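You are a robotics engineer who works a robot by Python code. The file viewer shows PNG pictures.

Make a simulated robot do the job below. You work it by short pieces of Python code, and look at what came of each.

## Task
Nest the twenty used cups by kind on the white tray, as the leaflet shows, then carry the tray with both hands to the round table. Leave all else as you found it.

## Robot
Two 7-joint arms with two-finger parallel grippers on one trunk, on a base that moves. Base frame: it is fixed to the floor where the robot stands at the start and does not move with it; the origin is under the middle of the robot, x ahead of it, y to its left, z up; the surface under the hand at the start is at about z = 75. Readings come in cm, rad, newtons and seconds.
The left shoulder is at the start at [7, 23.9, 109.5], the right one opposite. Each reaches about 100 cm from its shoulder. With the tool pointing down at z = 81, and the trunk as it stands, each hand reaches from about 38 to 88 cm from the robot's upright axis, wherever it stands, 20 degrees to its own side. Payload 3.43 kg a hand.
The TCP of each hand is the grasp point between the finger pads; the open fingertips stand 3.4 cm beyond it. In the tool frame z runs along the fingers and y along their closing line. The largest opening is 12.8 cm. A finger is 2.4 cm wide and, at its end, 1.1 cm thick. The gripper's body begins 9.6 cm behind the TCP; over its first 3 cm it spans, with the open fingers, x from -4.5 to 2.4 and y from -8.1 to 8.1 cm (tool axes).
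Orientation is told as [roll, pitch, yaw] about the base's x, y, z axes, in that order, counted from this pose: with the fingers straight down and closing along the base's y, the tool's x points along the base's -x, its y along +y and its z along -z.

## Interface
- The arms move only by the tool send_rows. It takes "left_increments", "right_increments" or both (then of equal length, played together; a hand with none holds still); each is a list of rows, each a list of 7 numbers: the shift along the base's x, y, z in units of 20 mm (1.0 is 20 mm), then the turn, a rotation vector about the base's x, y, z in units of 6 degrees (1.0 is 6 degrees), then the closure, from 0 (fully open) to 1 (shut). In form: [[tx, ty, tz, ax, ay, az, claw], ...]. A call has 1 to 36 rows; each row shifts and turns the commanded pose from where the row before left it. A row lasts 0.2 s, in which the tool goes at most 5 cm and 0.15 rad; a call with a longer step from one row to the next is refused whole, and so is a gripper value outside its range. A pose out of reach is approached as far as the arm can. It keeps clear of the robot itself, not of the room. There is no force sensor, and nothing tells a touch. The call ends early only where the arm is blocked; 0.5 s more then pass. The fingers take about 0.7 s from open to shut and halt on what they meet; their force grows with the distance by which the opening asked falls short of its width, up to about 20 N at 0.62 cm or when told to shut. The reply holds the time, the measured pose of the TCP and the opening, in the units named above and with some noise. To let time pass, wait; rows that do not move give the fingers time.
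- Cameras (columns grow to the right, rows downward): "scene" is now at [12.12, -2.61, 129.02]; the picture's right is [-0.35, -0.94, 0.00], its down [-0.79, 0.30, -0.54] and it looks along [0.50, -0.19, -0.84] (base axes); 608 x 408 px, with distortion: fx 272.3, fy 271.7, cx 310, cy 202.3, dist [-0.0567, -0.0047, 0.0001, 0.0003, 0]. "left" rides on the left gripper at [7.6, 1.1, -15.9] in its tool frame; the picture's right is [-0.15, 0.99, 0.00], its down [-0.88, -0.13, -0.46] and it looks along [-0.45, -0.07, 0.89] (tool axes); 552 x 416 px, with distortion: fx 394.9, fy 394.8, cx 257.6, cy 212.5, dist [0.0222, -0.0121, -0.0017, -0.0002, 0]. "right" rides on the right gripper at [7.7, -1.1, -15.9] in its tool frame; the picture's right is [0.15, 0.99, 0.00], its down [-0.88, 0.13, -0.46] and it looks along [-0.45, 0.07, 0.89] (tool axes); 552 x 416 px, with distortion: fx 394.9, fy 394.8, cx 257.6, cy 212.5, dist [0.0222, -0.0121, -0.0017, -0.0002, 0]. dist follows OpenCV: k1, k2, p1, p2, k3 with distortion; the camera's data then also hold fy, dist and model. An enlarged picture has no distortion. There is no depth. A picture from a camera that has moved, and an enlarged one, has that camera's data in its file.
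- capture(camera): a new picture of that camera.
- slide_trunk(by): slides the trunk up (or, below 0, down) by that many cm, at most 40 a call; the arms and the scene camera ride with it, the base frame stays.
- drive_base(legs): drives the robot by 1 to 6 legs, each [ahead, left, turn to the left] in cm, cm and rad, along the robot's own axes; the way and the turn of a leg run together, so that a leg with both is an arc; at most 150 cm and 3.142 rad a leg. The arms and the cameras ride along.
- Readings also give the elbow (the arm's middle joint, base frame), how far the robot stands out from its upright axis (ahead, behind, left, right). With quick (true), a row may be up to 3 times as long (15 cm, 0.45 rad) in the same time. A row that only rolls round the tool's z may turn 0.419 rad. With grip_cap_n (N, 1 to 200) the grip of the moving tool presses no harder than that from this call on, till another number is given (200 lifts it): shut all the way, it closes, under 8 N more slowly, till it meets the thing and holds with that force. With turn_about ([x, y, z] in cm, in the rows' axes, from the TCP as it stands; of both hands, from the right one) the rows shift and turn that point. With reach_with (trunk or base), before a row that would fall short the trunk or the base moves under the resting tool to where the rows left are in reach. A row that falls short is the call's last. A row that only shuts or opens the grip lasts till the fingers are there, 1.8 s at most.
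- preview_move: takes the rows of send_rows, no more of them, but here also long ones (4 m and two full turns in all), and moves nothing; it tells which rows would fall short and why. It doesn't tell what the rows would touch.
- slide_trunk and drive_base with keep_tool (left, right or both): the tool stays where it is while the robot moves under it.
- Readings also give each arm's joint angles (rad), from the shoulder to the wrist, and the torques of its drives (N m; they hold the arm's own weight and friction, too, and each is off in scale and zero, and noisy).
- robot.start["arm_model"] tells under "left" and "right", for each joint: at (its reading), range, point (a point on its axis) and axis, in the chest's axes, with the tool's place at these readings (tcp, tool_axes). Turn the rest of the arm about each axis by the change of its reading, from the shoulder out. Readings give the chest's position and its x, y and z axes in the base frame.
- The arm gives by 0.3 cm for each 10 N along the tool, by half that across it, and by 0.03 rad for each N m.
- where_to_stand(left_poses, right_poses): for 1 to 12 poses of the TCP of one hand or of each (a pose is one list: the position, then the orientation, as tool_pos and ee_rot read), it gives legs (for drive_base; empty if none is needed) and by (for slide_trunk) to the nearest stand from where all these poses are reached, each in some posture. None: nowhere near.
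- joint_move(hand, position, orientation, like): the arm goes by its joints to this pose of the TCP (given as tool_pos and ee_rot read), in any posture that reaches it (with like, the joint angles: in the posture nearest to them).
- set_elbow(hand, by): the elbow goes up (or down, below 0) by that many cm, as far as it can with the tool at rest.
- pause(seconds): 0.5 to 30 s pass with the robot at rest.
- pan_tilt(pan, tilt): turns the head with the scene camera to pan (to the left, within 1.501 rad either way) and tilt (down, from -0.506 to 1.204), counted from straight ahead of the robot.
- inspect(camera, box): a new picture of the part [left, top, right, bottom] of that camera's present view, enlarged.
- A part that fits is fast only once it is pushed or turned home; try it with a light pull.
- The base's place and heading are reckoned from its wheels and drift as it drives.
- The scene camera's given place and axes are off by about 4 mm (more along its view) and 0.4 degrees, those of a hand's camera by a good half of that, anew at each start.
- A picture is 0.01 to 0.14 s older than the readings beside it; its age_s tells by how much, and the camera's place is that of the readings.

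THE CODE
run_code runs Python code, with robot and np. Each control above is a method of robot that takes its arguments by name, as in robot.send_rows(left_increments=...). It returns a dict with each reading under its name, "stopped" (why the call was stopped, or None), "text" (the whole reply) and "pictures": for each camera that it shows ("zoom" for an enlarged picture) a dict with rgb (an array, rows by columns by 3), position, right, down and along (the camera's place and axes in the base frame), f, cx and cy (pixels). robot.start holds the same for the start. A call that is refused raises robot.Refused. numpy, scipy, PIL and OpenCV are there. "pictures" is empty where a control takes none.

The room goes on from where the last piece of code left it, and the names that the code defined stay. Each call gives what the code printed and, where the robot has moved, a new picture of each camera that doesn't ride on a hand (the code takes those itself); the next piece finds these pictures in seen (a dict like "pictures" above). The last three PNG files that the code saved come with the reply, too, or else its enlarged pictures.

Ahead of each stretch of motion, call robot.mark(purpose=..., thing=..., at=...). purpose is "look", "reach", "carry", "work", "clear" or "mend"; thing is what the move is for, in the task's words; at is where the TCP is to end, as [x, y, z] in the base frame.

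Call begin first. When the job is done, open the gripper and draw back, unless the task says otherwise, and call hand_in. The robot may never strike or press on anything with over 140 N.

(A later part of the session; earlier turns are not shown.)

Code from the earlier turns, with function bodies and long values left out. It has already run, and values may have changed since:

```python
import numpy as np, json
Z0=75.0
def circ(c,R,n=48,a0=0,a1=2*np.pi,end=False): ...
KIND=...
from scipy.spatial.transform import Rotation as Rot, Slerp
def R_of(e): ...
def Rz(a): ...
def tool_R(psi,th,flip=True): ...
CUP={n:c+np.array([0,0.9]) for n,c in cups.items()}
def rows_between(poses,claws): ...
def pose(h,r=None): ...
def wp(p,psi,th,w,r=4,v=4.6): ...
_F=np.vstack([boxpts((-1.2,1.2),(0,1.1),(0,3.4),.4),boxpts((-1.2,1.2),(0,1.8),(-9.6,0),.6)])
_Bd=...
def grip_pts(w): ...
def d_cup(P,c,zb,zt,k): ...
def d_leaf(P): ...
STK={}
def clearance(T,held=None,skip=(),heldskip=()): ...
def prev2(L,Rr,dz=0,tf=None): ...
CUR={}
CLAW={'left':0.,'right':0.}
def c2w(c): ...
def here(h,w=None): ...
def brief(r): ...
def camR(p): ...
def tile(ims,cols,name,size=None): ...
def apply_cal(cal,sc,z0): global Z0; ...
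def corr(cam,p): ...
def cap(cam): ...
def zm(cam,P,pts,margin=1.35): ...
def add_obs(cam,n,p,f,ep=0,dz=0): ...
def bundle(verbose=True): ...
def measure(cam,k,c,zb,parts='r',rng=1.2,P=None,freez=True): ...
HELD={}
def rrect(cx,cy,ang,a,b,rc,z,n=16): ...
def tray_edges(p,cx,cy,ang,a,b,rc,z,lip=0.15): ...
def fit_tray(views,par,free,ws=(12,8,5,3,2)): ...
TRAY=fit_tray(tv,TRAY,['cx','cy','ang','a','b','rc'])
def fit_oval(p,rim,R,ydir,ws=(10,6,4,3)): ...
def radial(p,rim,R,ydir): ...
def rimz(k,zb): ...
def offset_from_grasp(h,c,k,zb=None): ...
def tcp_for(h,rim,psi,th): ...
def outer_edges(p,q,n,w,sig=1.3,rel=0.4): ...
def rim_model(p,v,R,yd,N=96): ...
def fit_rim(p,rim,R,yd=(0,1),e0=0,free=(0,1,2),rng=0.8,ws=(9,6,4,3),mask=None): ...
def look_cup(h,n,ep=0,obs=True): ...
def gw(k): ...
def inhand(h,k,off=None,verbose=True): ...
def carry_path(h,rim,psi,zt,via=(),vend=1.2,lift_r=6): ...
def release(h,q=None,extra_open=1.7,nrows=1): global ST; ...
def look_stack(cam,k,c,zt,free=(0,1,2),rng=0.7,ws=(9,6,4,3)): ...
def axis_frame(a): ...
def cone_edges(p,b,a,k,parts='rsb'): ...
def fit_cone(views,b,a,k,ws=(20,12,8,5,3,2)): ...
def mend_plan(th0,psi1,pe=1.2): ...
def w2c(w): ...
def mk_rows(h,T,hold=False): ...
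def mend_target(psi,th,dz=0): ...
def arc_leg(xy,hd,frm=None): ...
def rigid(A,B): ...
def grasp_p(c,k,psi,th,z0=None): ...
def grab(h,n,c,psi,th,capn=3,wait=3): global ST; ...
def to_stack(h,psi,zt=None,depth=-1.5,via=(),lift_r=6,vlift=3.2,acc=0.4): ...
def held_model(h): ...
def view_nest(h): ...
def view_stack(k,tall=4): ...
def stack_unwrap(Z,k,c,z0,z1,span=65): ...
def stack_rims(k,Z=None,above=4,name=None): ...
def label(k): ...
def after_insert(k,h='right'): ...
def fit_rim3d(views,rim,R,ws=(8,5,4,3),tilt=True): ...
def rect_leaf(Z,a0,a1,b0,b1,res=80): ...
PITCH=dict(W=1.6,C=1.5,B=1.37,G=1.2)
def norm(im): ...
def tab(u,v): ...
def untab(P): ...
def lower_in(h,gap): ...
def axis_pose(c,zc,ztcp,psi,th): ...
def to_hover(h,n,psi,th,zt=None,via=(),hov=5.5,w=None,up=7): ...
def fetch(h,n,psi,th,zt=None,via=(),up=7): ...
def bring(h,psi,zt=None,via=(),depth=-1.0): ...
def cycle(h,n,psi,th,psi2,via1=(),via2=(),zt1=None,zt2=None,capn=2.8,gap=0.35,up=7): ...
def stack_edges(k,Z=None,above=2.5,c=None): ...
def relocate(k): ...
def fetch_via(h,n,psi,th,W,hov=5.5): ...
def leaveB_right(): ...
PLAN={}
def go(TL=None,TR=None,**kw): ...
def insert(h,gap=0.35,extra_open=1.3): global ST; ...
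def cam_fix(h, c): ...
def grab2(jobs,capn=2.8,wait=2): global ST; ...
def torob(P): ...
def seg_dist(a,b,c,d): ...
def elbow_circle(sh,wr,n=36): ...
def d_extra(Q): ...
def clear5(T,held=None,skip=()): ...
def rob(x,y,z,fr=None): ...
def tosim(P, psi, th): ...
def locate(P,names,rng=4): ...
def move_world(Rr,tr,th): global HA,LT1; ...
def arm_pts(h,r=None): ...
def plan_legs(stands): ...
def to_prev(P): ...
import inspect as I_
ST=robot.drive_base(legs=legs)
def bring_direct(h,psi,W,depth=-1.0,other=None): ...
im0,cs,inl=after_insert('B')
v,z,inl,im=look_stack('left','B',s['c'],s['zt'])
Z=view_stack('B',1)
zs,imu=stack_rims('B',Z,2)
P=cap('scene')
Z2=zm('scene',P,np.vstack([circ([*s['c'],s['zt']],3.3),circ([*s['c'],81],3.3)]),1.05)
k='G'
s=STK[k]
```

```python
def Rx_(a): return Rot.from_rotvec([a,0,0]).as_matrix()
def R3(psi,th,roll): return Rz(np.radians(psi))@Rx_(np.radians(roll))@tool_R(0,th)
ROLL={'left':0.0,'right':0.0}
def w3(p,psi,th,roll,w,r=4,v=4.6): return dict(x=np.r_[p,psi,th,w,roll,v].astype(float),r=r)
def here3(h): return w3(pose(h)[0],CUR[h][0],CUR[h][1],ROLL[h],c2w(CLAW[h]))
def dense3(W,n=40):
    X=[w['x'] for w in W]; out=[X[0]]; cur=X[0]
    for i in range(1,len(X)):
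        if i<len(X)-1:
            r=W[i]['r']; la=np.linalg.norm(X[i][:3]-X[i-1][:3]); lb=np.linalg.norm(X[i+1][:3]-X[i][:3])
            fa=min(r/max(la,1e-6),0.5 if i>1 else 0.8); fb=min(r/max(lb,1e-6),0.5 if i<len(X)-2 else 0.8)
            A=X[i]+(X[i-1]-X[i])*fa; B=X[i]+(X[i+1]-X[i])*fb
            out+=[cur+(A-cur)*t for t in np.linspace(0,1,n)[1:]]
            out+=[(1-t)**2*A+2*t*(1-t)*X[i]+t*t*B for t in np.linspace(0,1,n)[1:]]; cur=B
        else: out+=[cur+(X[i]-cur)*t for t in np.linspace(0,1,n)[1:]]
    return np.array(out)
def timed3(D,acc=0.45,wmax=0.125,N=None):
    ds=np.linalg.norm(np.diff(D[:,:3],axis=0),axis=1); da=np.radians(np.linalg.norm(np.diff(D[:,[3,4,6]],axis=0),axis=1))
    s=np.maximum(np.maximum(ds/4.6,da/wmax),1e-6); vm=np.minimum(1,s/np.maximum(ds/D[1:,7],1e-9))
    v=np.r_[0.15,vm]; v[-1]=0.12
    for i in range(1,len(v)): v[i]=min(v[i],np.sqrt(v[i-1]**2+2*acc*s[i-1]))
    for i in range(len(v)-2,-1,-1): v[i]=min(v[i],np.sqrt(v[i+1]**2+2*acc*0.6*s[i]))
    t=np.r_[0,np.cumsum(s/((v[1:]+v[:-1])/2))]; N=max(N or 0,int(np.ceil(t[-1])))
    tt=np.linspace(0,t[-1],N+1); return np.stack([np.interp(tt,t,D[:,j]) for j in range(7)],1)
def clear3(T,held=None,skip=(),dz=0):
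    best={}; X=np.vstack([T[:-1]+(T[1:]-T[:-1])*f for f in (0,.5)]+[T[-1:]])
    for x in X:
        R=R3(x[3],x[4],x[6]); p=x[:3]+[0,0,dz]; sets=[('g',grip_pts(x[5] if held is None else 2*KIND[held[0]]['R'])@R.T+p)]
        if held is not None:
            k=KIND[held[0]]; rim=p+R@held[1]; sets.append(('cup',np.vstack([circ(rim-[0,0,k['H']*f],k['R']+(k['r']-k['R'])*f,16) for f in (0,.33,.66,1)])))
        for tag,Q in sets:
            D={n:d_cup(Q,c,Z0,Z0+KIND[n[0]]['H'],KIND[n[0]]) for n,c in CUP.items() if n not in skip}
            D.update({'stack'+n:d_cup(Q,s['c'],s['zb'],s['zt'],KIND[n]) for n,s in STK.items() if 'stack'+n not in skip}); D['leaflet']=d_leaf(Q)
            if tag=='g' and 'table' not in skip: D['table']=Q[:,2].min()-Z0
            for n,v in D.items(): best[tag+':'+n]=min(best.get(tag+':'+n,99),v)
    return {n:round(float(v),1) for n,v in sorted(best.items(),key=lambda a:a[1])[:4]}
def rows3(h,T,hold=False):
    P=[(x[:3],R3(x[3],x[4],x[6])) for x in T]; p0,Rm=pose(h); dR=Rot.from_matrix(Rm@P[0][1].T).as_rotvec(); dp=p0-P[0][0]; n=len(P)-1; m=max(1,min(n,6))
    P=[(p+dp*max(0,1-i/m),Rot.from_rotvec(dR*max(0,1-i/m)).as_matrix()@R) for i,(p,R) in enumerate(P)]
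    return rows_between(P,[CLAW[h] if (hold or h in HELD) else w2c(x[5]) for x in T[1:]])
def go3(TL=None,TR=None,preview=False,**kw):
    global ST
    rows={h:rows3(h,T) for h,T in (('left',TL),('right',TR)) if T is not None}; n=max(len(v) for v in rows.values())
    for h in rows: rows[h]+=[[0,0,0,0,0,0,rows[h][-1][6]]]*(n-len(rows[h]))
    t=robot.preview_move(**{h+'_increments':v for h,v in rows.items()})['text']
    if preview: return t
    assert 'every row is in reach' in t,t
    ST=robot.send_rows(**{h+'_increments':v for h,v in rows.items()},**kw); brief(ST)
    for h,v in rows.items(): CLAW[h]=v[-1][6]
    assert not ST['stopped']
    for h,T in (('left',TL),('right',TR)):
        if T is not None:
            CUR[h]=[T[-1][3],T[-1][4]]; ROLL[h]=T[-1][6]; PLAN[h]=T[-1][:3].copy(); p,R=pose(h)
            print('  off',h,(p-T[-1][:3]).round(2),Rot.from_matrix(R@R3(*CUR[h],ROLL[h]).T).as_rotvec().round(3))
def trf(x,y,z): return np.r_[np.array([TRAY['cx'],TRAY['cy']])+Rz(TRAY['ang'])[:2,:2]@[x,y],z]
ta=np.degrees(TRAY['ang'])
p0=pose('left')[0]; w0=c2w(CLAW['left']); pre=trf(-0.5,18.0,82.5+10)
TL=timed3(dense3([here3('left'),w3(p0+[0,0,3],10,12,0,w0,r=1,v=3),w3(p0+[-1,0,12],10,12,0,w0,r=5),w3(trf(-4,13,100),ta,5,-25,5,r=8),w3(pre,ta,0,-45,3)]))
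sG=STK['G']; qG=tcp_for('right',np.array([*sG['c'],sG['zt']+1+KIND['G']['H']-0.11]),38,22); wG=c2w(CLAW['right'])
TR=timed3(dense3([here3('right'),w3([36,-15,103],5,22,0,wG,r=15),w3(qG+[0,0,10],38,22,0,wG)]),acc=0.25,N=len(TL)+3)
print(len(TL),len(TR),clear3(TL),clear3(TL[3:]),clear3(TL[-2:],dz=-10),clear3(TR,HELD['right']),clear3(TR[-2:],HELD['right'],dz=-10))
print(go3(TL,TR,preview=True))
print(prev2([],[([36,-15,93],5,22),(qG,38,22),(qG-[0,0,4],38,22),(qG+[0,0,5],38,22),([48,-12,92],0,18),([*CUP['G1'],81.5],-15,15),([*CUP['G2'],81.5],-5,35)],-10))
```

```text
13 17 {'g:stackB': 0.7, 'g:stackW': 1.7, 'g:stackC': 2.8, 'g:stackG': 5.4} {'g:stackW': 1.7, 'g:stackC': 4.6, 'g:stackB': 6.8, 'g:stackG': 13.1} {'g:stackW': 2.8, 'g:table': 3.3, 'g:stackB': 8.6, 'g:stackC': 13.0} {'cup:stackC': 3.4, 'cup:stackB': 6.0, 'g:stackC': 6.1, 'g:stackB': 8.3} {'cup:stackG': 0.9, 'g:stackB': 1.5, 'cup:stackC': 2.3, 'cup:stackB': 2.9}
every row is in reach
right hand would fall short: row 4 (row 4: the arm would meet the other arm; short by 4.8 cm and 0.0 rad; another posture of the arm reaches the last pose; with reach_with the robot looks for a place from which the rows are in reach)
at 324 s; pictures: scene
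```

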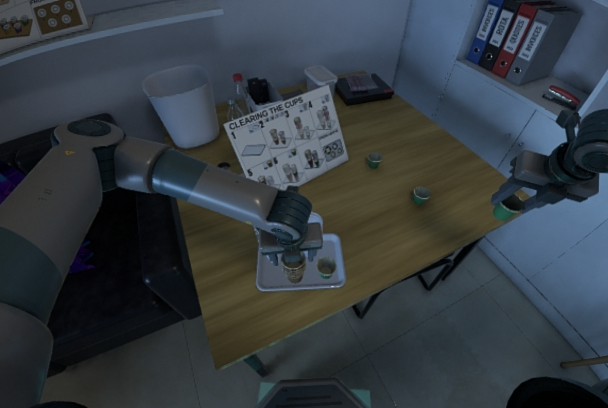

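```python
robot.mark(purpose='carry',thing=label('G'),at=[round(float(x),1) for x in qG-[0,0,4.2]])
go3(TL,TR)
print(ST['left_joint angles'],ST['right_joint angles'])
for h in ('left','right'): print(arm_pts(h)[0].round(0).tolist())
Z,im=view_nest('right'); o,f=inhand('right','G',HELD['right'][1]); PL=cap('left')
tile([im,f['im'],PL['rgb']],3,'a.png',(552,416))
```

```text
t 328.9 stopped None | L [32.25, 32.12, 92.41] 2.97 elb [6.96, 70.56, 120.6] | R [31.02, 6.28, 97.87] 5.14 elb [31.67, -31.71, 125.8] | chest z 129.54
{"left joints allow a turn about the tool's z of": [3.491, -3.316], "right joints allow a turn about the tool's z of": [2.269, -4.887]}
  off left [-0.05 -0.04 -0.09] [-0.  0. -0.]
  off right [0.04 0.08 0.18] [ 0.   -0.01 -0.  ]
[1.211, 1.04, -1.67, 1.927, -1.201, 0.695, 0.534] [1.487, 0.583, -1.81, 2.367, -2.208, 1.316, 1.325]
[[-12.0, 26.0, 130.0], [-12.0, 33.0, 130.0], [-7.0, 45.0, 127.0], [7.0, 71.0, 121.0], [16.0, 65.0, 116.0], [30.0, 49.0, 109.0], [30.0, 45.0, 105.0]]
[[-8.0, -7.0, 130.0], [-8.0, -14.0, 130.0], [4.0, -20.0, 129.0], [32.0, -31.0, 126.0], [31.0, -20.0, 123.0], [23.0, 1.0, 120.0], [25.0, 2.0, 115.0]]
right in hand free [-0.29  0.04  2.24] at given z [-0.18  0.02  1.97] expected [0.02 0.   2.05] inl 0.82 width 5.14
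at 329 s; pictures: scene, a.png
```

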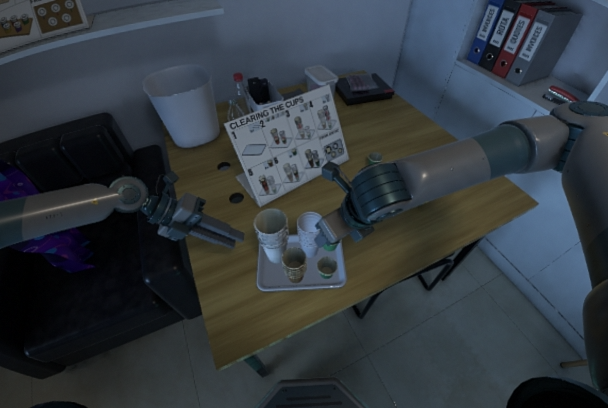

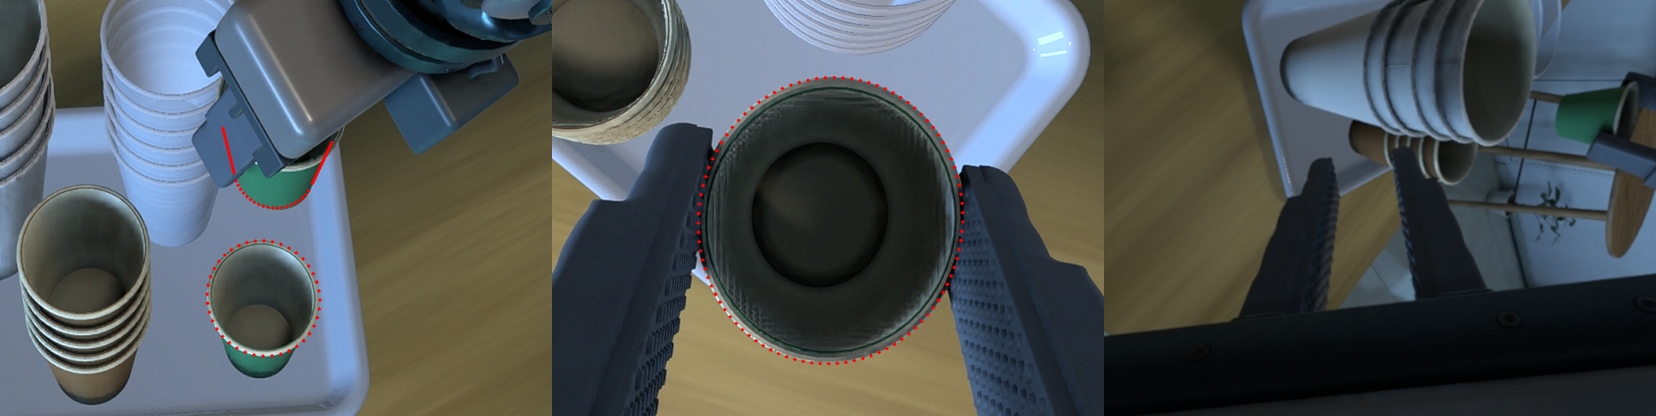

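```python
ST=robot.slide_trunk(by=-10); brief(ST)
for h in PLAN: PLAN[h]=PLAN[h]-[0,0,10]
Z,im=view_nest('right'); o,f=inhand('right','G',HELD['right'][1]); PL=cap('left')
tile([im,f['im'],PL['rgb']],3,'a.png',(552,416))
```

```text
t 330.7 stopped None | L [32.2, 32.17, 82.69] 2.97 elb [6.96, 70.39, 110.88] | R [31.02, 6.23, 87.89] 5.14 elb [31.62, -31.55, 115.81] | chest z 119.82
right in hand free [-0.1   0.12  2.28] at given z [0.01 0.1  2.05] expected [0.02 0.   2.05] inl 0.83 width 5.14
at 331 s; pictures: scene, a.png
```

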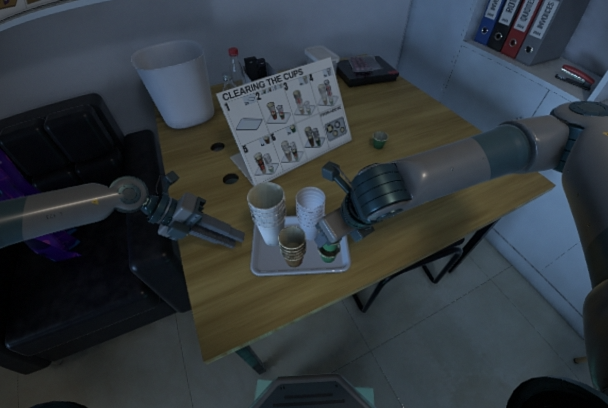

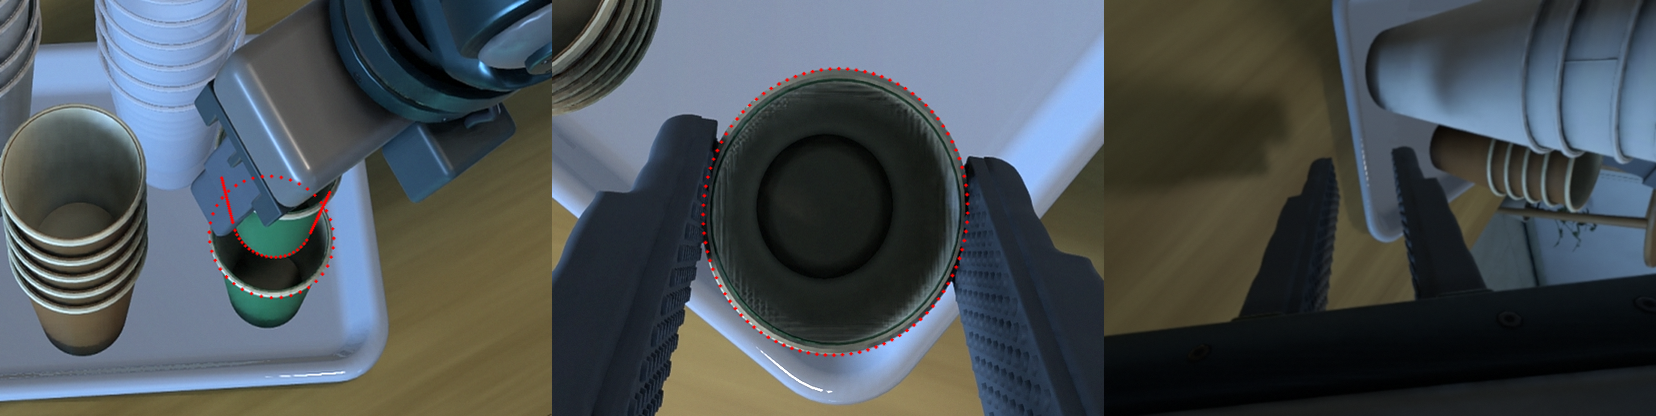

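```python
PLAN['right']=pose('right')[0].copy()
insert('right',gap=0.25,extra_open=1.3)
im0,cs,inl=after_insert('G'); stack_edges('G'); s=STK['G']
v,z,inl,im=look_stack('right','G',s['c'],s['zt'])
stack_edges('B')
tile([im0,im],2,'a.png',(608,416))
```

```text
t 332.2 stopped None | L [32.23, 32.23, 82.42] 2.97 elb [6.96, 70.39, 110.88] | R [31.08, 6.24, 83.99] 7.05 elb [31.5, -31.45, 112.71] | chest z 119.82
{"right joints allow a turn about the tool's z of": [2.443, -4.887]}
  err [0.1  0.04 0.06] held rim was 2.07 above
G rim tops [(np.float64(79.93), 1.0), (np.float64(81.19), 0.77)]
   expected [80.08 81.2 ]
   top rim by scene camera, shift [-0.42  0.11] 0.19
G bead lower edges [[79.64, 80.96], [79.68, 80.58], [79.7, 80.92, 82.1]] steps [[1.32], [0.9], [1.22, 1.18]]
right stack G [31.66  6.58] shift [ 0.06 -0.11] top 80.89 expected 81.2 inl 0.89
B bead lower edges [[81.0, 82.26, 83.52, 84.8, 86.26], [81.04, 82.3, 83.56, 84.84, 85.68, 86.32], [81.04, 82.3, 83.56, 84.86, 86.34]] steps [[1.26, 1.26, 1.28, 1.46], [1.26, 1.26, 1.28, 0.84, 0.64], [1.26, 1.26, 1.3, 1.48]]
at 332 s; pictures: scene, a.png
```

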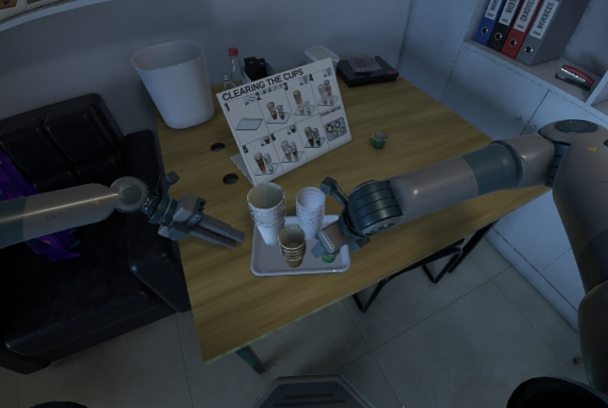

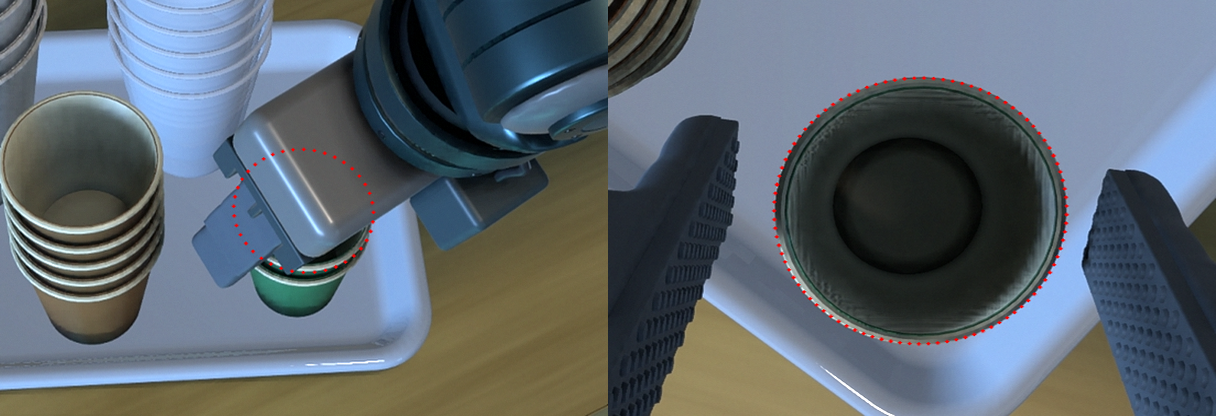

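```python
PL=cap('left'); s=STK['B']; ZB=zm('left',PL,np.vstack([circ([*s['c'],s['zt']],3.3),circ([*s['c'],80],3.3)]),1.2)
T=to_hover('right','G1',0,22,zt=90,via=[wp([38,-8,92],22,22,7.5,r=10)],up=7); print(len(T),clearance(T),clearance(T[4:]))
print(robot.preview_move(right_increments=mk_rows('right',T))['text'])
c,im=fetch('right','G1',0,22,zt=90,via=[wp([38,-8,92],22,22,7.5,r=10)],up=7)
tile([im,ZB['rgb']],2,'a.png',(608,458))
```

```text
15 {'g:stackG': 0.6, 'g:stackB': 0.9, 'g:G1': 3.9, 'g:stackC': 4.0} {'g:G1': 3.9, 'g:stackC': 5.4, 'g:stackG': 6.8, 'g:table': 8.6}
every row is in reach
15 {'g:stackG': 0.6, 'g:stackB': 0.9, 'g:G1': 3.9, 'g:stackC': 4.0}
  off right [-0.27  0.04 -0.1 ] 0.006
t 336.1 stopped None | L [32.24, 32.2, 82.38] 2.97 elb [6.89, 70.28, 110.82] | R [60.2, -26.48, 86.99] 8.17 elb [23.72, -44.38, 117.91] | chest z 120.31
{"right joints allow a turn about the tool's z of": [2.269, -3.84]}
G1 free z [ 0.11 -0.29] -0.05 1.0 fixed z [ 0.11 -0.29] 1.0
at 336 s; pictures: scene, a.png
```

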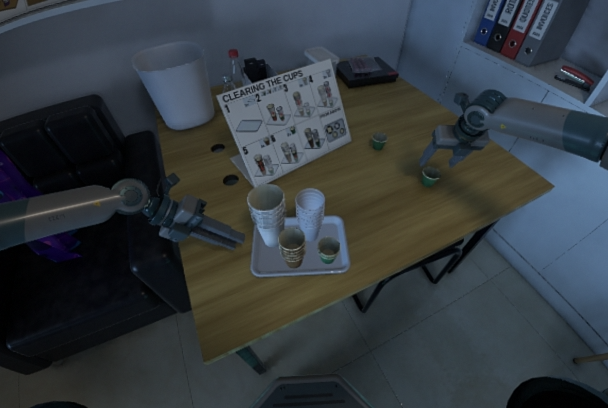

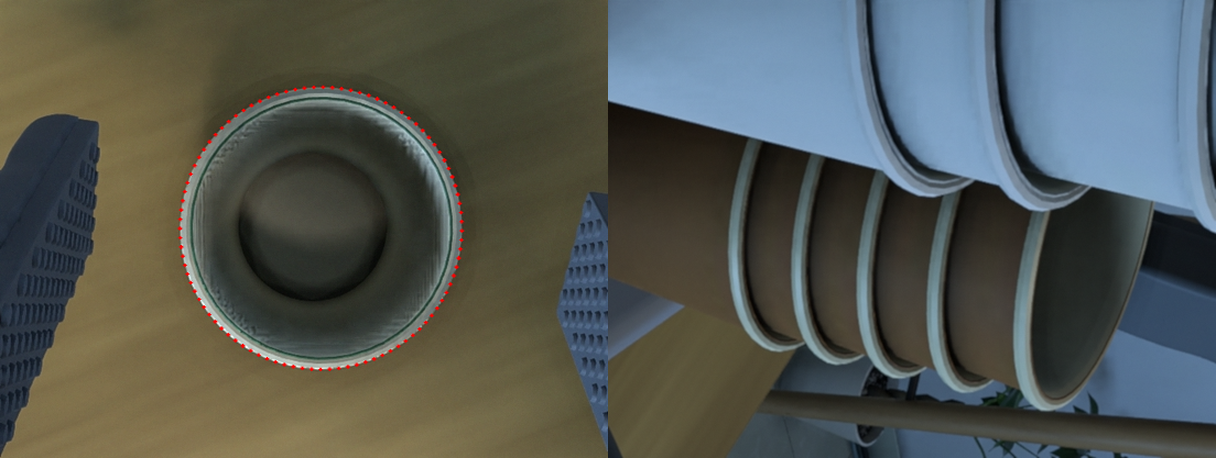

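```python
cG1=c.copy()
ims=[]
for k in 'GBC':
    Z=view_stack(k,1); stack_edges(k,Z); ims.append(np.clip(Z['rgb']*1.4,0,255).astype(np.uint8))
tile(ims,3,'a.png',(608,408))
```

```text
G bead lower edges [[79.64, 80.86], [79.7, 80.88], [79.72, 80.88]] steps [[1.22], [1.18], [1.16]]
B bead lower edges [[80.98, 82.24, 83.5, 84.78, 86.26], [81.02, 82.28, 83.54, 84.84, 85.7, 86.3], [81.04, 82.3, 83.56, 84.86, 86.34]] steps [[1.26, 1.26, 1.28, 1.48], [1.26, 1.26, 1.3, 0.86, 0.6], [1.26, 1.26, 1.3, 1.48]]
C bead lower edges [[83.87, 85.29, 86.73, 88.15, 89.61, 90.59], [83.81, 85.23, 86.67, 88.11, 89.53, 90.97], [89.49, 90.93]] steps [[1.42, 1.44, 1.42, 1.46, 0.98], [1.42, 1.44, 1.44, 1.42, 1.44], [1.44]]
at 336 s; pictures: a.png
```

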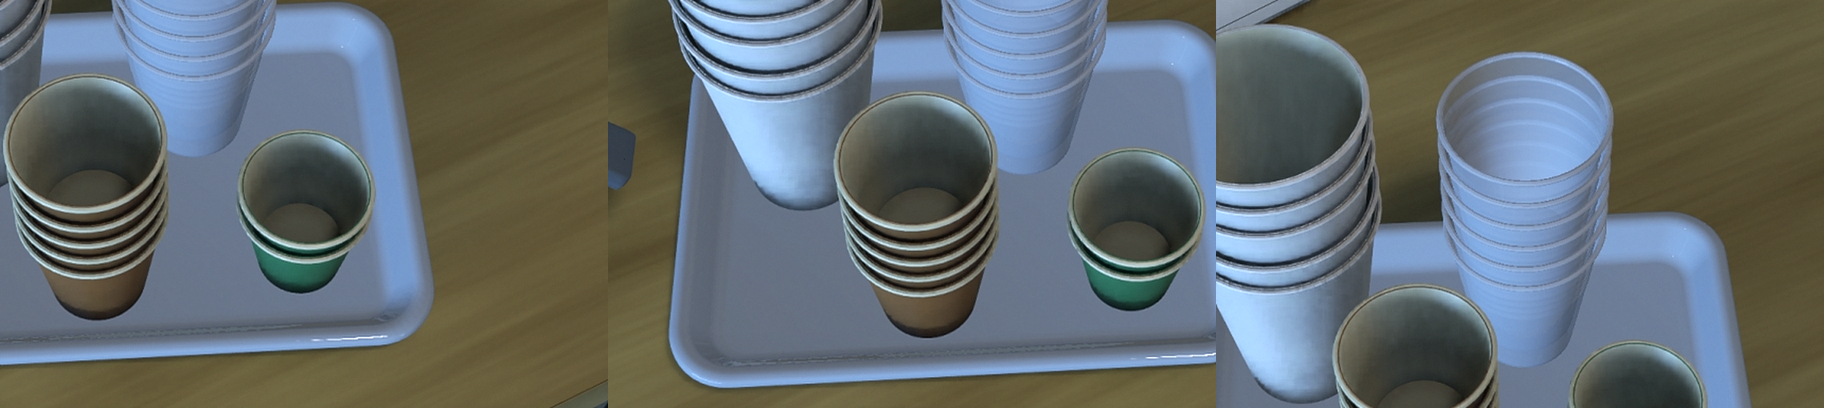

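```python
PITCH['G']=1.16; STK['G']['zt']=80.083+1.16; STK['B']['zt']=86.6
ims=[]
f=grab('right','G1',cam_fix('right',cG1),0,22,capn=2.8,wait=2); ims.append(f['im']); assert f['inl']>0.5
im,im2,ok=bring('right',38,zt=85,via=[(40,-10,22)]); ims+=[im,im2]; print(ok)
tile(ims,3,'a.png',(552,416))
```

```text
t 339.8 stopped None | L [32.24, 32.2, 82.38] 2.97 elb [6.58, 70.43, 111.17] | R [60.72, -26.8, 81.65] 5.19 elb [24.05, -43.12, 114.87] | chest z 120.31
{"right joints allow a turn about the tool's z of": [2.269, -3.84]}
right in hand free [-0.29  0.08  2.37] at given z [-0.17  0.05  2.09] expected [-0.13  0.    2.11] inl 1.0 width 5.19
17 {'cup:stackG': 0.9, 'g:stackB': 1.4, 'cup:stackC': 2.3, 'cup:stackB': 2.9}
t 343.6 stopped None | L [32.14, 32.27, 82.5] 2.97 elb [6.98, 70.16, 111.12] | R [31.1, 6.2, 88.99] 5.14 elb [31.53, -31.54, 115.91] | chest z 120.4
{"right joints allow a turn about the tool's z of": [2.269, -4.887]}
right in hand free [-0.45  0.02  2.29] at given z [-0.33  0.01  2.03] expected [-0.13  0.    2.11] inl 0.83 width 5.14
True
at 344 s; pictures: scene, a.png
```

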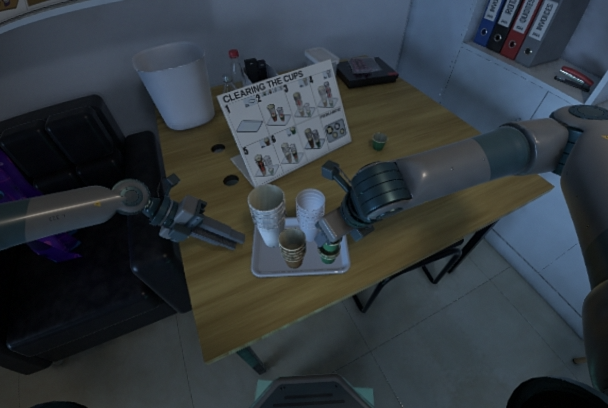

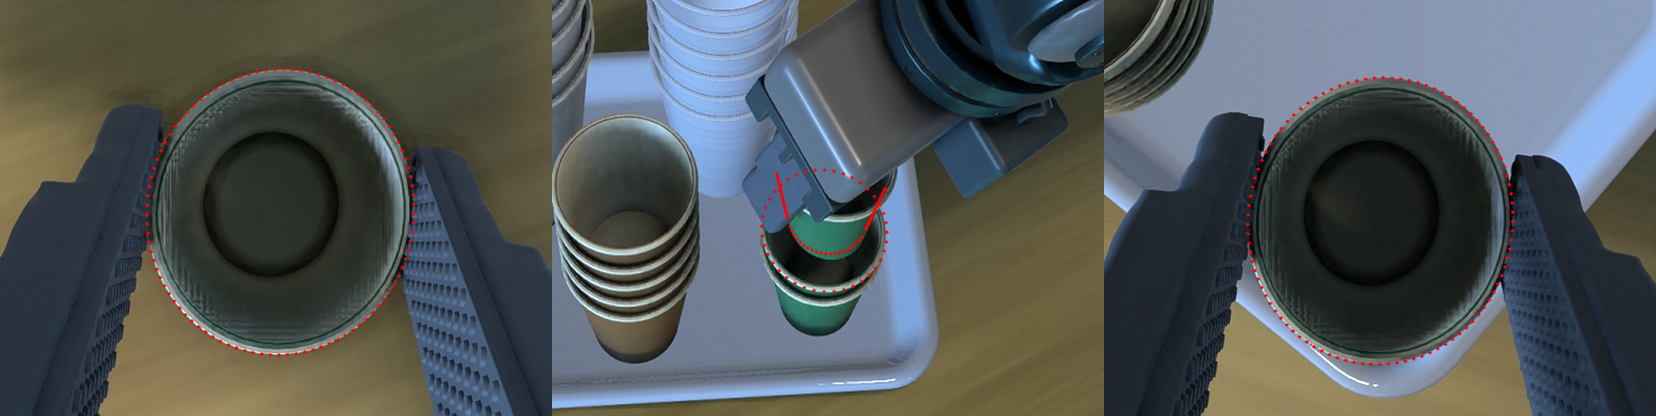

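```python
HELD['right']=('G',np.array([-0.27,0,2.1]))
insert('right',gap=0.25,extra_open=1.3)
im0,cs,inl=after_insert('G'); stack_edges('G'); s=STK['G']
v,z,inl,im=look_stack('right','G',s['c'],s['zt'])
tile([im0,im],2,'a.png',(608,416))
for psi,th in ((0,22),(0,30),(5,35)):
    T=to_hover('right','G2',psi,th,zt=91,via=[wp([38,-4,93],25,22,7.5,r=8)],up=7); print(psi,th,len(T),clearance(T),clearance(T[4:]))
    g=grasp_p(CUP['G2'],'G',psi,th); rows=mk_rows('right',T)+[[0,0,-2.75,0,0,0,0.4]]
    print(robot.preview_move(right_increments=rows)['text'])
```

```text
t 345.6 stopped None | L [32.15, 32.28, 82.5] 2.97 elb [6.98, 70.16, 111.12] | R [31.03, 6.39, 85.18] 7.13 elb [30.97, -31.74, 113.01] | chest z 120.4
{"right joints allow a turn about the tool's z of": [2.443, -4.887]}
  err [-0.15  0.03  0.09] held rim was 1.91 above
G rim tops [(np.float64(79.97), 0.9), (np.float64(81.17), 1.0), (np.float64(82.49), 0.54)]
   expected [80.08 81.24 82.4 ]
   top rim by scene camera, shift [-0.4   0.11] 0.16
G bead lower edges [[79.66, 80.88, 81.84], [79.72, 80.92, 81.82, 83.28], [79.74, 80.92, 82.24, 83.32]] steps [[1.22, 0.96], [1.2, 0.9, 1.46], [1.18, 1.32, 1.08]]
right stack G [31.8  6.6] shift [ 0.2  -0.09] top 82.31 expected 82.4 inl 0.99
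0 22 17 {'g:stackG': 0.5, 'g:stackB': 0.8, 'g:stackC': 3.4, 'g:G2': 3.9} {'g:G2': 3.9, 'g:stackC': 4.1, 'g:stackG': 6.8, 'g:table': 8.6}
right hand would fall short: row 14, 15, 16, 17 (row 14: the arm is stretched; short by 0.3 cm and 0.0 rad; no clear posture reaches the last pose from here; it does with the base 10.0 cm ahead and 0.0 to the left; with reach_with the robot looks for a place from which the rows are in reach)
0 30 17 {'g:stackG': 0.5, 'g:stackB': 0.8, 'g:stackC': 3.4, 'g:G2': 3.9} {'g:G2': 3.9, 'g:stackC': 4.1, 'g:stackG': 6.8, 'g:table': 8.5}
every row is in reach
5 35 17 {'g:stackG': 0.5, 'g:stackB': 0.8, 'g:stackC': 3.4, 'g:G2': 3.8} {'g:G2': 3.8, 'g:stackC': 4.1, 'g:stackG': 6.8, 'g:table': 8.5}
every row is in reach
at 346 s; pictures: scene, a.png
```

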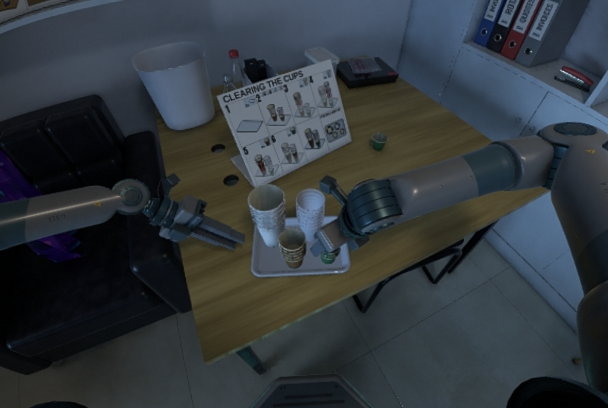

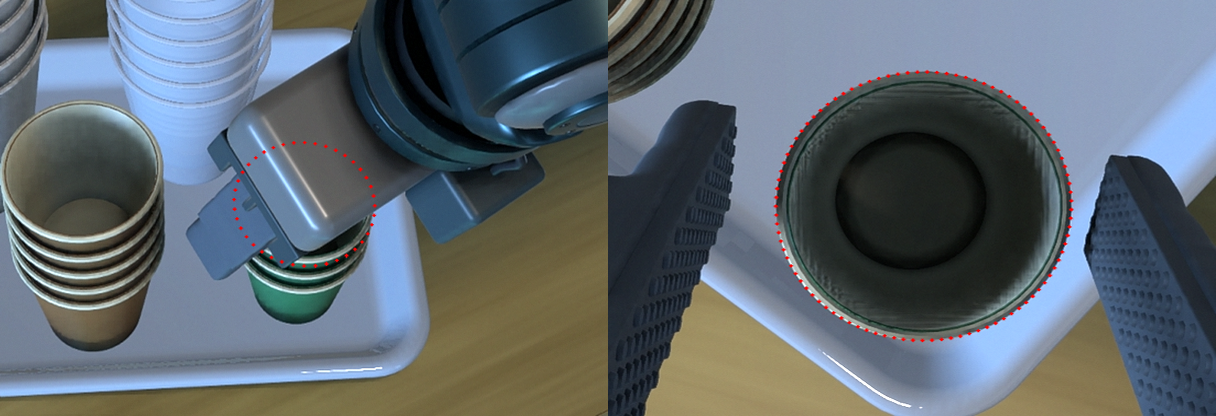

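```python
s=STK['G']
print([j['range'] for j in robot.start['arm_model']['right']['joints']] if 'joints' in robot.start['arm_model']['right'] else robot.start['arm_model']['right'])
for th in (27,30):
  for psi in (38,50,62,72):
    R=tool_R(psi,th); low=3.4*np.cos(np.radians(th))+1.2*np.sin(np.radians(th))
    q=np.array([*s['c'],0])-R@np.array([0,0,2.1]); q[2]=s['zt']+0.25+low
    T=np.array([[*q,psi,th,7.2],[*(q+[0,0,6]),psi,th,7.2]])
    print(th,psi,clearance(T,None,skip=('stackG',)),prev2([],[(q+[0,0,7],psi,th),(q,psi,th)])[:110])
for th in (25,27): 
    g=grasp_p(CUP['G2'],'G',0,th); print(th,prev2([],[([40,-4,93],25,22),(g+[0,0,8],0,th),(g,0,th)])[:100])
```

```text
{'at': [1.49069, 1.00287, -1.05034, 1.90171, -1.46102, 2.01062, -2.22913], 'range': [[-1.15192, 2.96706], [-0.40143, 2.56563], [-2.56563, 2.56563], [0.03491, 2.51327], [-2.86234, 2.86234], [-2.00713, 2.00713], [-3.00197, 3.00197]], 'point': [[6.55, -16.21, 0.08], [6.55, -23.82, 0.09], [13.45, -34.66, -0.42], [32.03, -58.42, -0.19], [40.44, -52.81, 4.78], [53.06, -36.43, 14.59], [53.09, -36.44, 9.09]], 'axis': [[0.0, -1.0, 0.0011], [-0.0759, -0.0011, -0.9971], [0.5363, -0.8431, -0.0399], [-0.3521, -0.2665, 0.8972], [0.5511, 0.7158, 0.4289], [-0.7905, 0.6124, -0.0062], [0.007, -0.0011, -1.0]], 'slides': [False, False, False, False, False, False, False], 'tcp': [53.22, -36.46, -9.01], 'tool_axes': [[-1.0, 0.0007, -0.007], [0.0007, 1.0, -0.0011], [0.007, -0.0011, -1.0]]}
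27 38 {'g:stackB': 0.9, 'g:stackC': 4.3, 'g:table': 7.7, 'g:stackW': 8.1} every row is in reach
27 50 {'g:stackB': 1.5, 'g:stackC': 3.4, 'g:table': 7.7, 'g:stackW': 9.0} every row is in reach
27 62 {'g:stackB': 2.3, 'g:stackC': 2.6, 'g:table': 7.7, 'g:stackW': 9.9} every row is in reach
27 72 {'g:stackC': 1.9, 'g:stackB': 3.1, 'g:table': 7.7, 'g:stackW': 10.4} every row is in reach
30 38 {'g:stackB': 0.9, 'g:stackC': 4.2, 'g:table': 7.7, 'g:stackW': 8.1} every row is in reach
30 50 {'g:stackB': 1.4, 'g:stackC': 3.4, 'g:table': 7.7, 'g:stackW': 9.0} every row is in reach
30 62 {'g:stackB': 2.3, 'g:stackC': 2.6, 'g:table': 7.7, 'g:stackW': 9.9} every row is in reach
30 72 {'g:stackC': 1.8, 'g:stackB': 3.0, 'g:table': 7.7, 'g:stackW': 10.4} every row is in reach
25 right hand would fall short: row 3 (row 3: the arm is stretched; short by 6.0 cm and 0.0 rad; the la
27 right hand would fall short: row 3 (row 3: the arm is stretched; short by 1.8 cm and 0.0 rad; the la
at 346 s; pictures: scene
```

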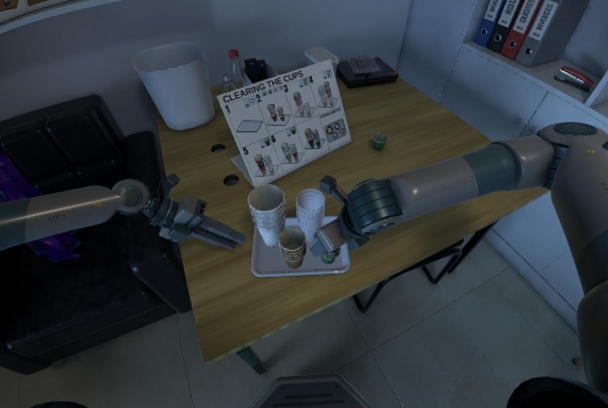

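```python
c,im=fetch('right','G2',2,33,zt=91,via=[wp([38,-4,93],25,24,7.5,r=8)],up=7); cG2=c.copy()
Z=view_stack('G',1); stack_edges('G',Z); cs,inl,p=relocate('G')
v,z,inl2,im2=look_stack('scene','G',STK['G']['c'],STK['G']['zt'],free=(0,1))
tile([im,im2],2,'a.png',(608,430))
```

```text
17 {'g:stackG': 0.5, 'g:stackB': 0.8, 'g:stackC': 3.4, 'g:G2': 3.8}
  off right [ 0.06 -0.03 -0.34] 0.007
t 349.8 stopped None | L [32.16, 32.27, 82.5] 2.97 elb [7.17, 70.62, 111.04] | R [78.19, -11.93, 86.56] 8.14 elb [33.82, -24.18, 112.97] | chest z 120.33
{"right joints allow a turn about the tool's z of": [2.443, -3.491]}
G2 free z [ 0.24 -0.17] 0.09 1.0 fixed z [ 0.25 -0.17] 1.0
G bead lower edges [[79.64, 80.86, 82.2], [79.7, 80.9, 82.24], [79.72, 80.9, 82.24]] steps [[1.22, 1.34], [1.2, 1.34], [1.18, 1.34]]
G base at [31.58  6.74] shift [-0.02  0.05] 0.85
scene stack G [30.98  6.83] shift [-0.62  0.14] top 82.4 expected 82.4 inl 0.57
at 350 s; pictures: scene, a.png
```

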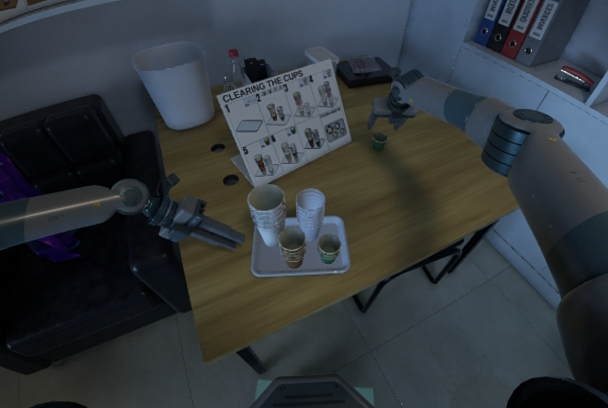

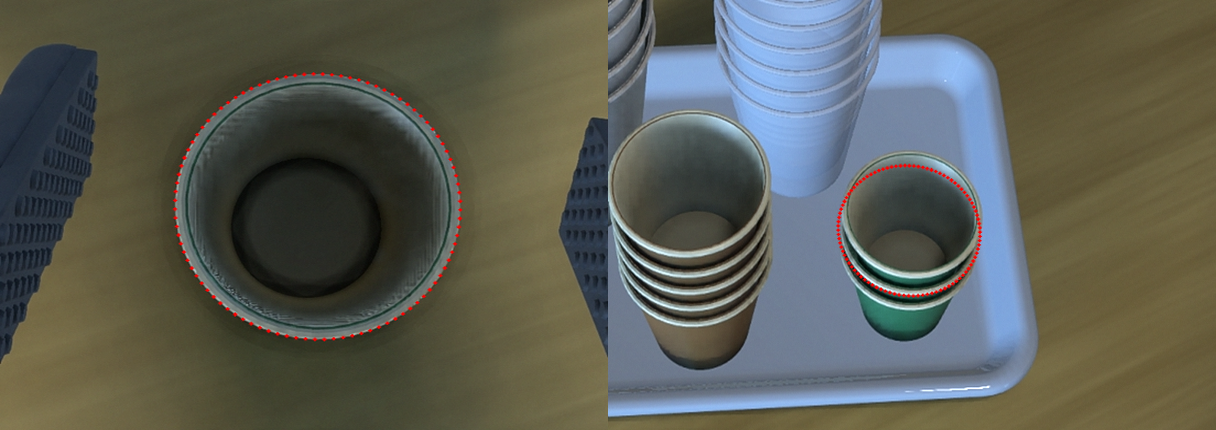

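```python
STK['G']['zt']=82.55; STK['G']['c']=np.array([31.66,6.68])
ims=[]
f=grab('right','G2',cam_fix('right',cG2),2,33,capn=2.8,wait=2); ims.append(f['im']); assert f['inl']>0.5
im,im2,ok=bring('right',45,zt=86,via=[(42,-7,28)]); ims+=[im,im2]; print(ok)
tile(ims,3,'a.png',(552,416))
```

```text
t 353.8 stopped None | L [32.15, 32.28, 82.5] 2.97 elb [7.17, 70.62, 111.04] | R [78.67, -12.1, 81.53] 4.81 elb [33.73, -20.86, 110.28] | chest z 120.33
{"right joints allow a turn about the tool's z of": [2.618, -3.316]}
right in hand free [-0.59  0.01  2.61] at given z [-0.33 -0.03  2.03] expected [-0.3   0.    2.05] inl 0.91 width 4.81
19 {'cup:stackG': 0.9, 'g:stackB': 1.9, 'cup:stackC': 2.2, 'g:table': 3.1}
  off right [-0.1   0.19  0.15] 0.003
t 358.6 stopped None | L [32.15, 32.27, 82.5] 2.97 elb [6.9, 70.28, 111.2] | R [30.95, 6.26, 90.29] 4.81 elb [28.79, -35.72, 112.49] | chest z 120.47
{"right joints allow a turn about the tool's z of": [2.618, -5.061]}
right in hand free [-0.11 -0.07  1.78] at given z [-0.24 -0.05  2.09] expected [-0.3   0.    2.05] inl 0.38 width 4.81
True
at 359 s; pictures: scene, a.png
```

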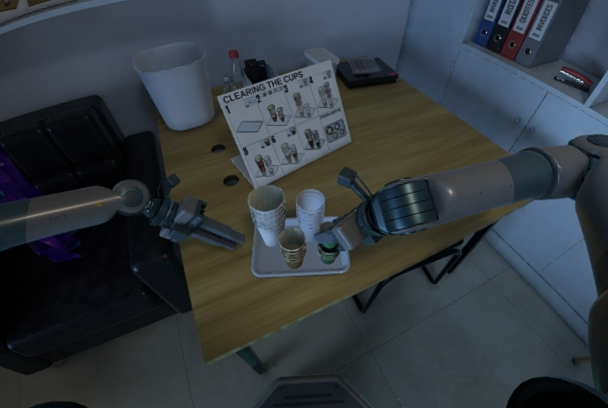

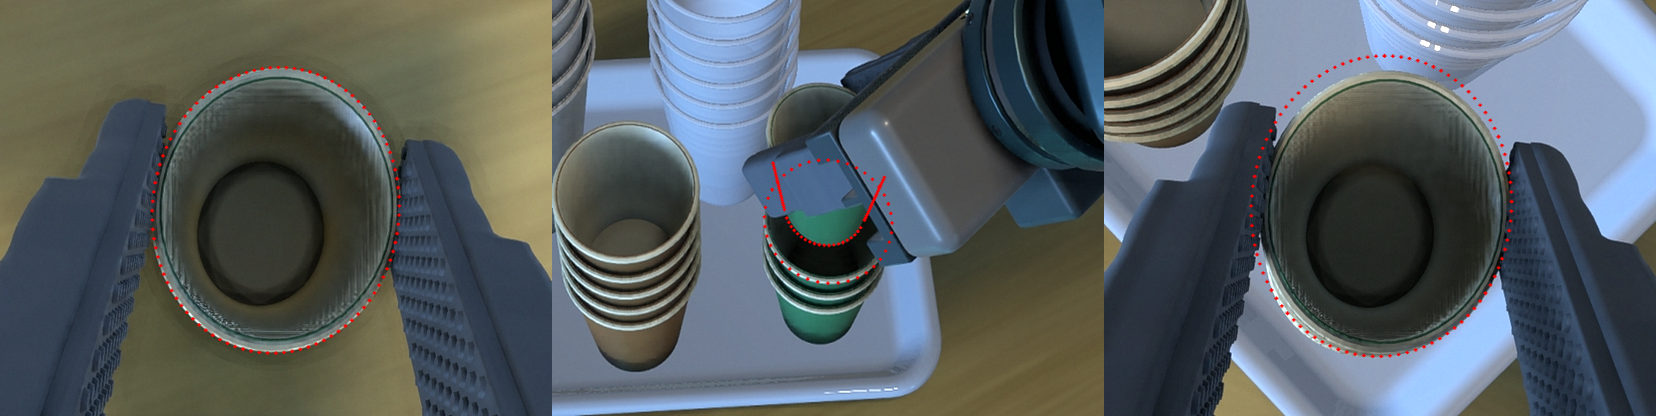

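```python
insert('right',gap=0.2,extra_open=1.4)
im0,cs,inl=after_insert('G'); stack_edges('G'); s=STK['G']
v,z,inl,im=look_stack('right','G',s['c'],s['zt'])
tile([im0,im],2,'a.png',(608,416))
```

```text
t 360.1 stopped None | L [32.15, 32.26, 82.5] 2.97 elb [7.03, 70.46, 111.06] | R [31.03, 6.09, 86.14] 7.18 elb [27.75, -36.15, 109.24] | chest z 119.89
{"right joints allow a turn about the tool's z of": [2.967, -4.887]}
  err [-0.02  0.02 -0.12] held rim was 1.93 above
G rim tops [(np.float64(79.82), 0.97), (np.float64(81.02), 1.0)]
   expected [80.08 81.24 82.4  83.56]
   top rim by scene camera, shift [-0.23  0.03] 0.56
G bead lower edges [[79.55, 80.49], [79.61, 80.79, 81.65], [79.61, 80.79, 81.73]] steps [[0.94], [1.18, 0.86], [1.18, 0.94]]
right stack G [31.67  6.58] shift [ 0.01 -0.1 ] top 83.31 expected 83.71 inl 0.77
at 360 s; pictures: scene, a.png
```

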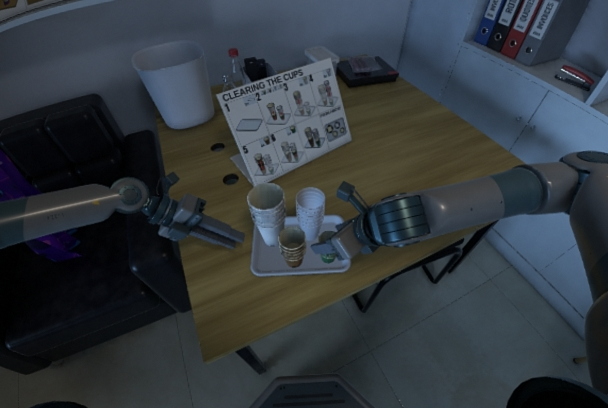

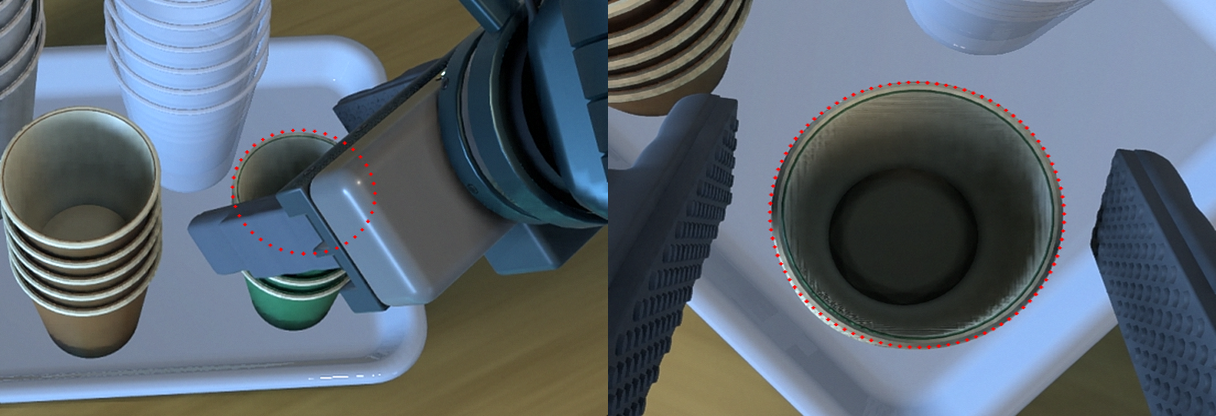

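```python
STK['G']['zt']=83.55
ta=np.degrees(TRAY['ang'])
p0=pose('right')[0]; w0=c2w(CLAW['right']); preR=trf(0.5,-18.0,82.5); ps,th_=CUR['right']
TR=timed3(dense3([here3('right'),w3(p0+[0,0,3.2],ps,th_,0,w0,r=1,v=3),w3(p0+[0,-2,6.5],ps-3,th_-2,3,w0,r=4),w3(trf(-1,-17,89),ta+10,10,32,4,r=6),w3(preR,ta,0,45,3)]))
print(len(TR),clear3(TR),clear3(TR[3:])); print(go3(None,TR,preview=True))
robot.mark(purpose='reach',thing='white tray',at=[round(float(x),1) for x in trf(0.5,-14.1,78.4)])
go3(None,TR)
for h in ('left','right'): print(arm_pts(h)[0].round(0).tolist())
ims=[]
for k in 'GW':
    Z=view_stack(k,1); stack_edges(k,Z); ims.append(np.clip(Z['rgb']*1.4,0,255).astype(np.uint8))
PL=cap('left'); PR=cap('right')
tile(ims+[np.clip(PL['rgb']*1.5,0,255).astype(np.uint8),np.clip(PR['rgb']*1.5,0,255).astype(np.uint8)],2,'a.png',(608,430))
```

```text
14 {'g:stackG': 0.7, 'g:stackB': 0.9, 'g:table': 3.3, 'g:stackC': 3.4} {'g:table': 3.3, 'g:stackG': 3.4, 'g:stackC': 4.6, 'g:stackB': 4.6}
every row is in reach
t 363.9 stopped None | L [32.16, 32.22, 82.52] 2.97 elb [6.84, 70.33, 110.96] | R [36.91, -3.77, 82.63] 3.0 elb [18.82, -46.35, 108.84] | chest z 119.82
{"right joints allow a turn about the tool's z of": [3.316, -3.665]}
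  off right [-0.14 -0.23  0.13] [ 0.  0. -0.]
[[-12.0, 26.0, 120.0], [-12.0, 33.0, 120.0], [-7.0, 45.0, 118.0], [7.0, 71.0, 111.0], [16.0, 65.0, 107.0], [30.0, 49.0, 99.0], [31.0, 45.0, 95.0]]
[[-8.0, -7.0, 120.0], [-8.0, -14.0, 120.0], [-0.0, -25.0, 117.0], [19.0, -46.0, 109.0], [27.0, -39.0, 105.0], [38.0, -20.0, 100.0], [38.0, -16.0, 96.0]]
G bead lower edges [[79.59, 80.81, 82.17, 83.21], [79.65, 80.85, 82.19, 83.25], [79.69, 80.85, 82.21, 83.27]] steps [[1.22, 1.36, 1.04], [1.2, 1.34, 1.06], [1.16, 1.36, 1.06]]
W bead lower edges [[86.83, 88.45, 90.53, 92.05], [86.85, 88.43, 90.55, 92.07], [86.25, 86.95, 87.75, 88.51, 89.97, 90.63, 91.49, 92.15, 93.05]] steps [[1.62, 2.08, 1.52], [1.58, 2.12, 1.52], [0.7, 0.8, 0.76, 1.46, 0.66, 0.86, 0.66, 0.9]]
at 364 s; pictures: scene, a.png
```

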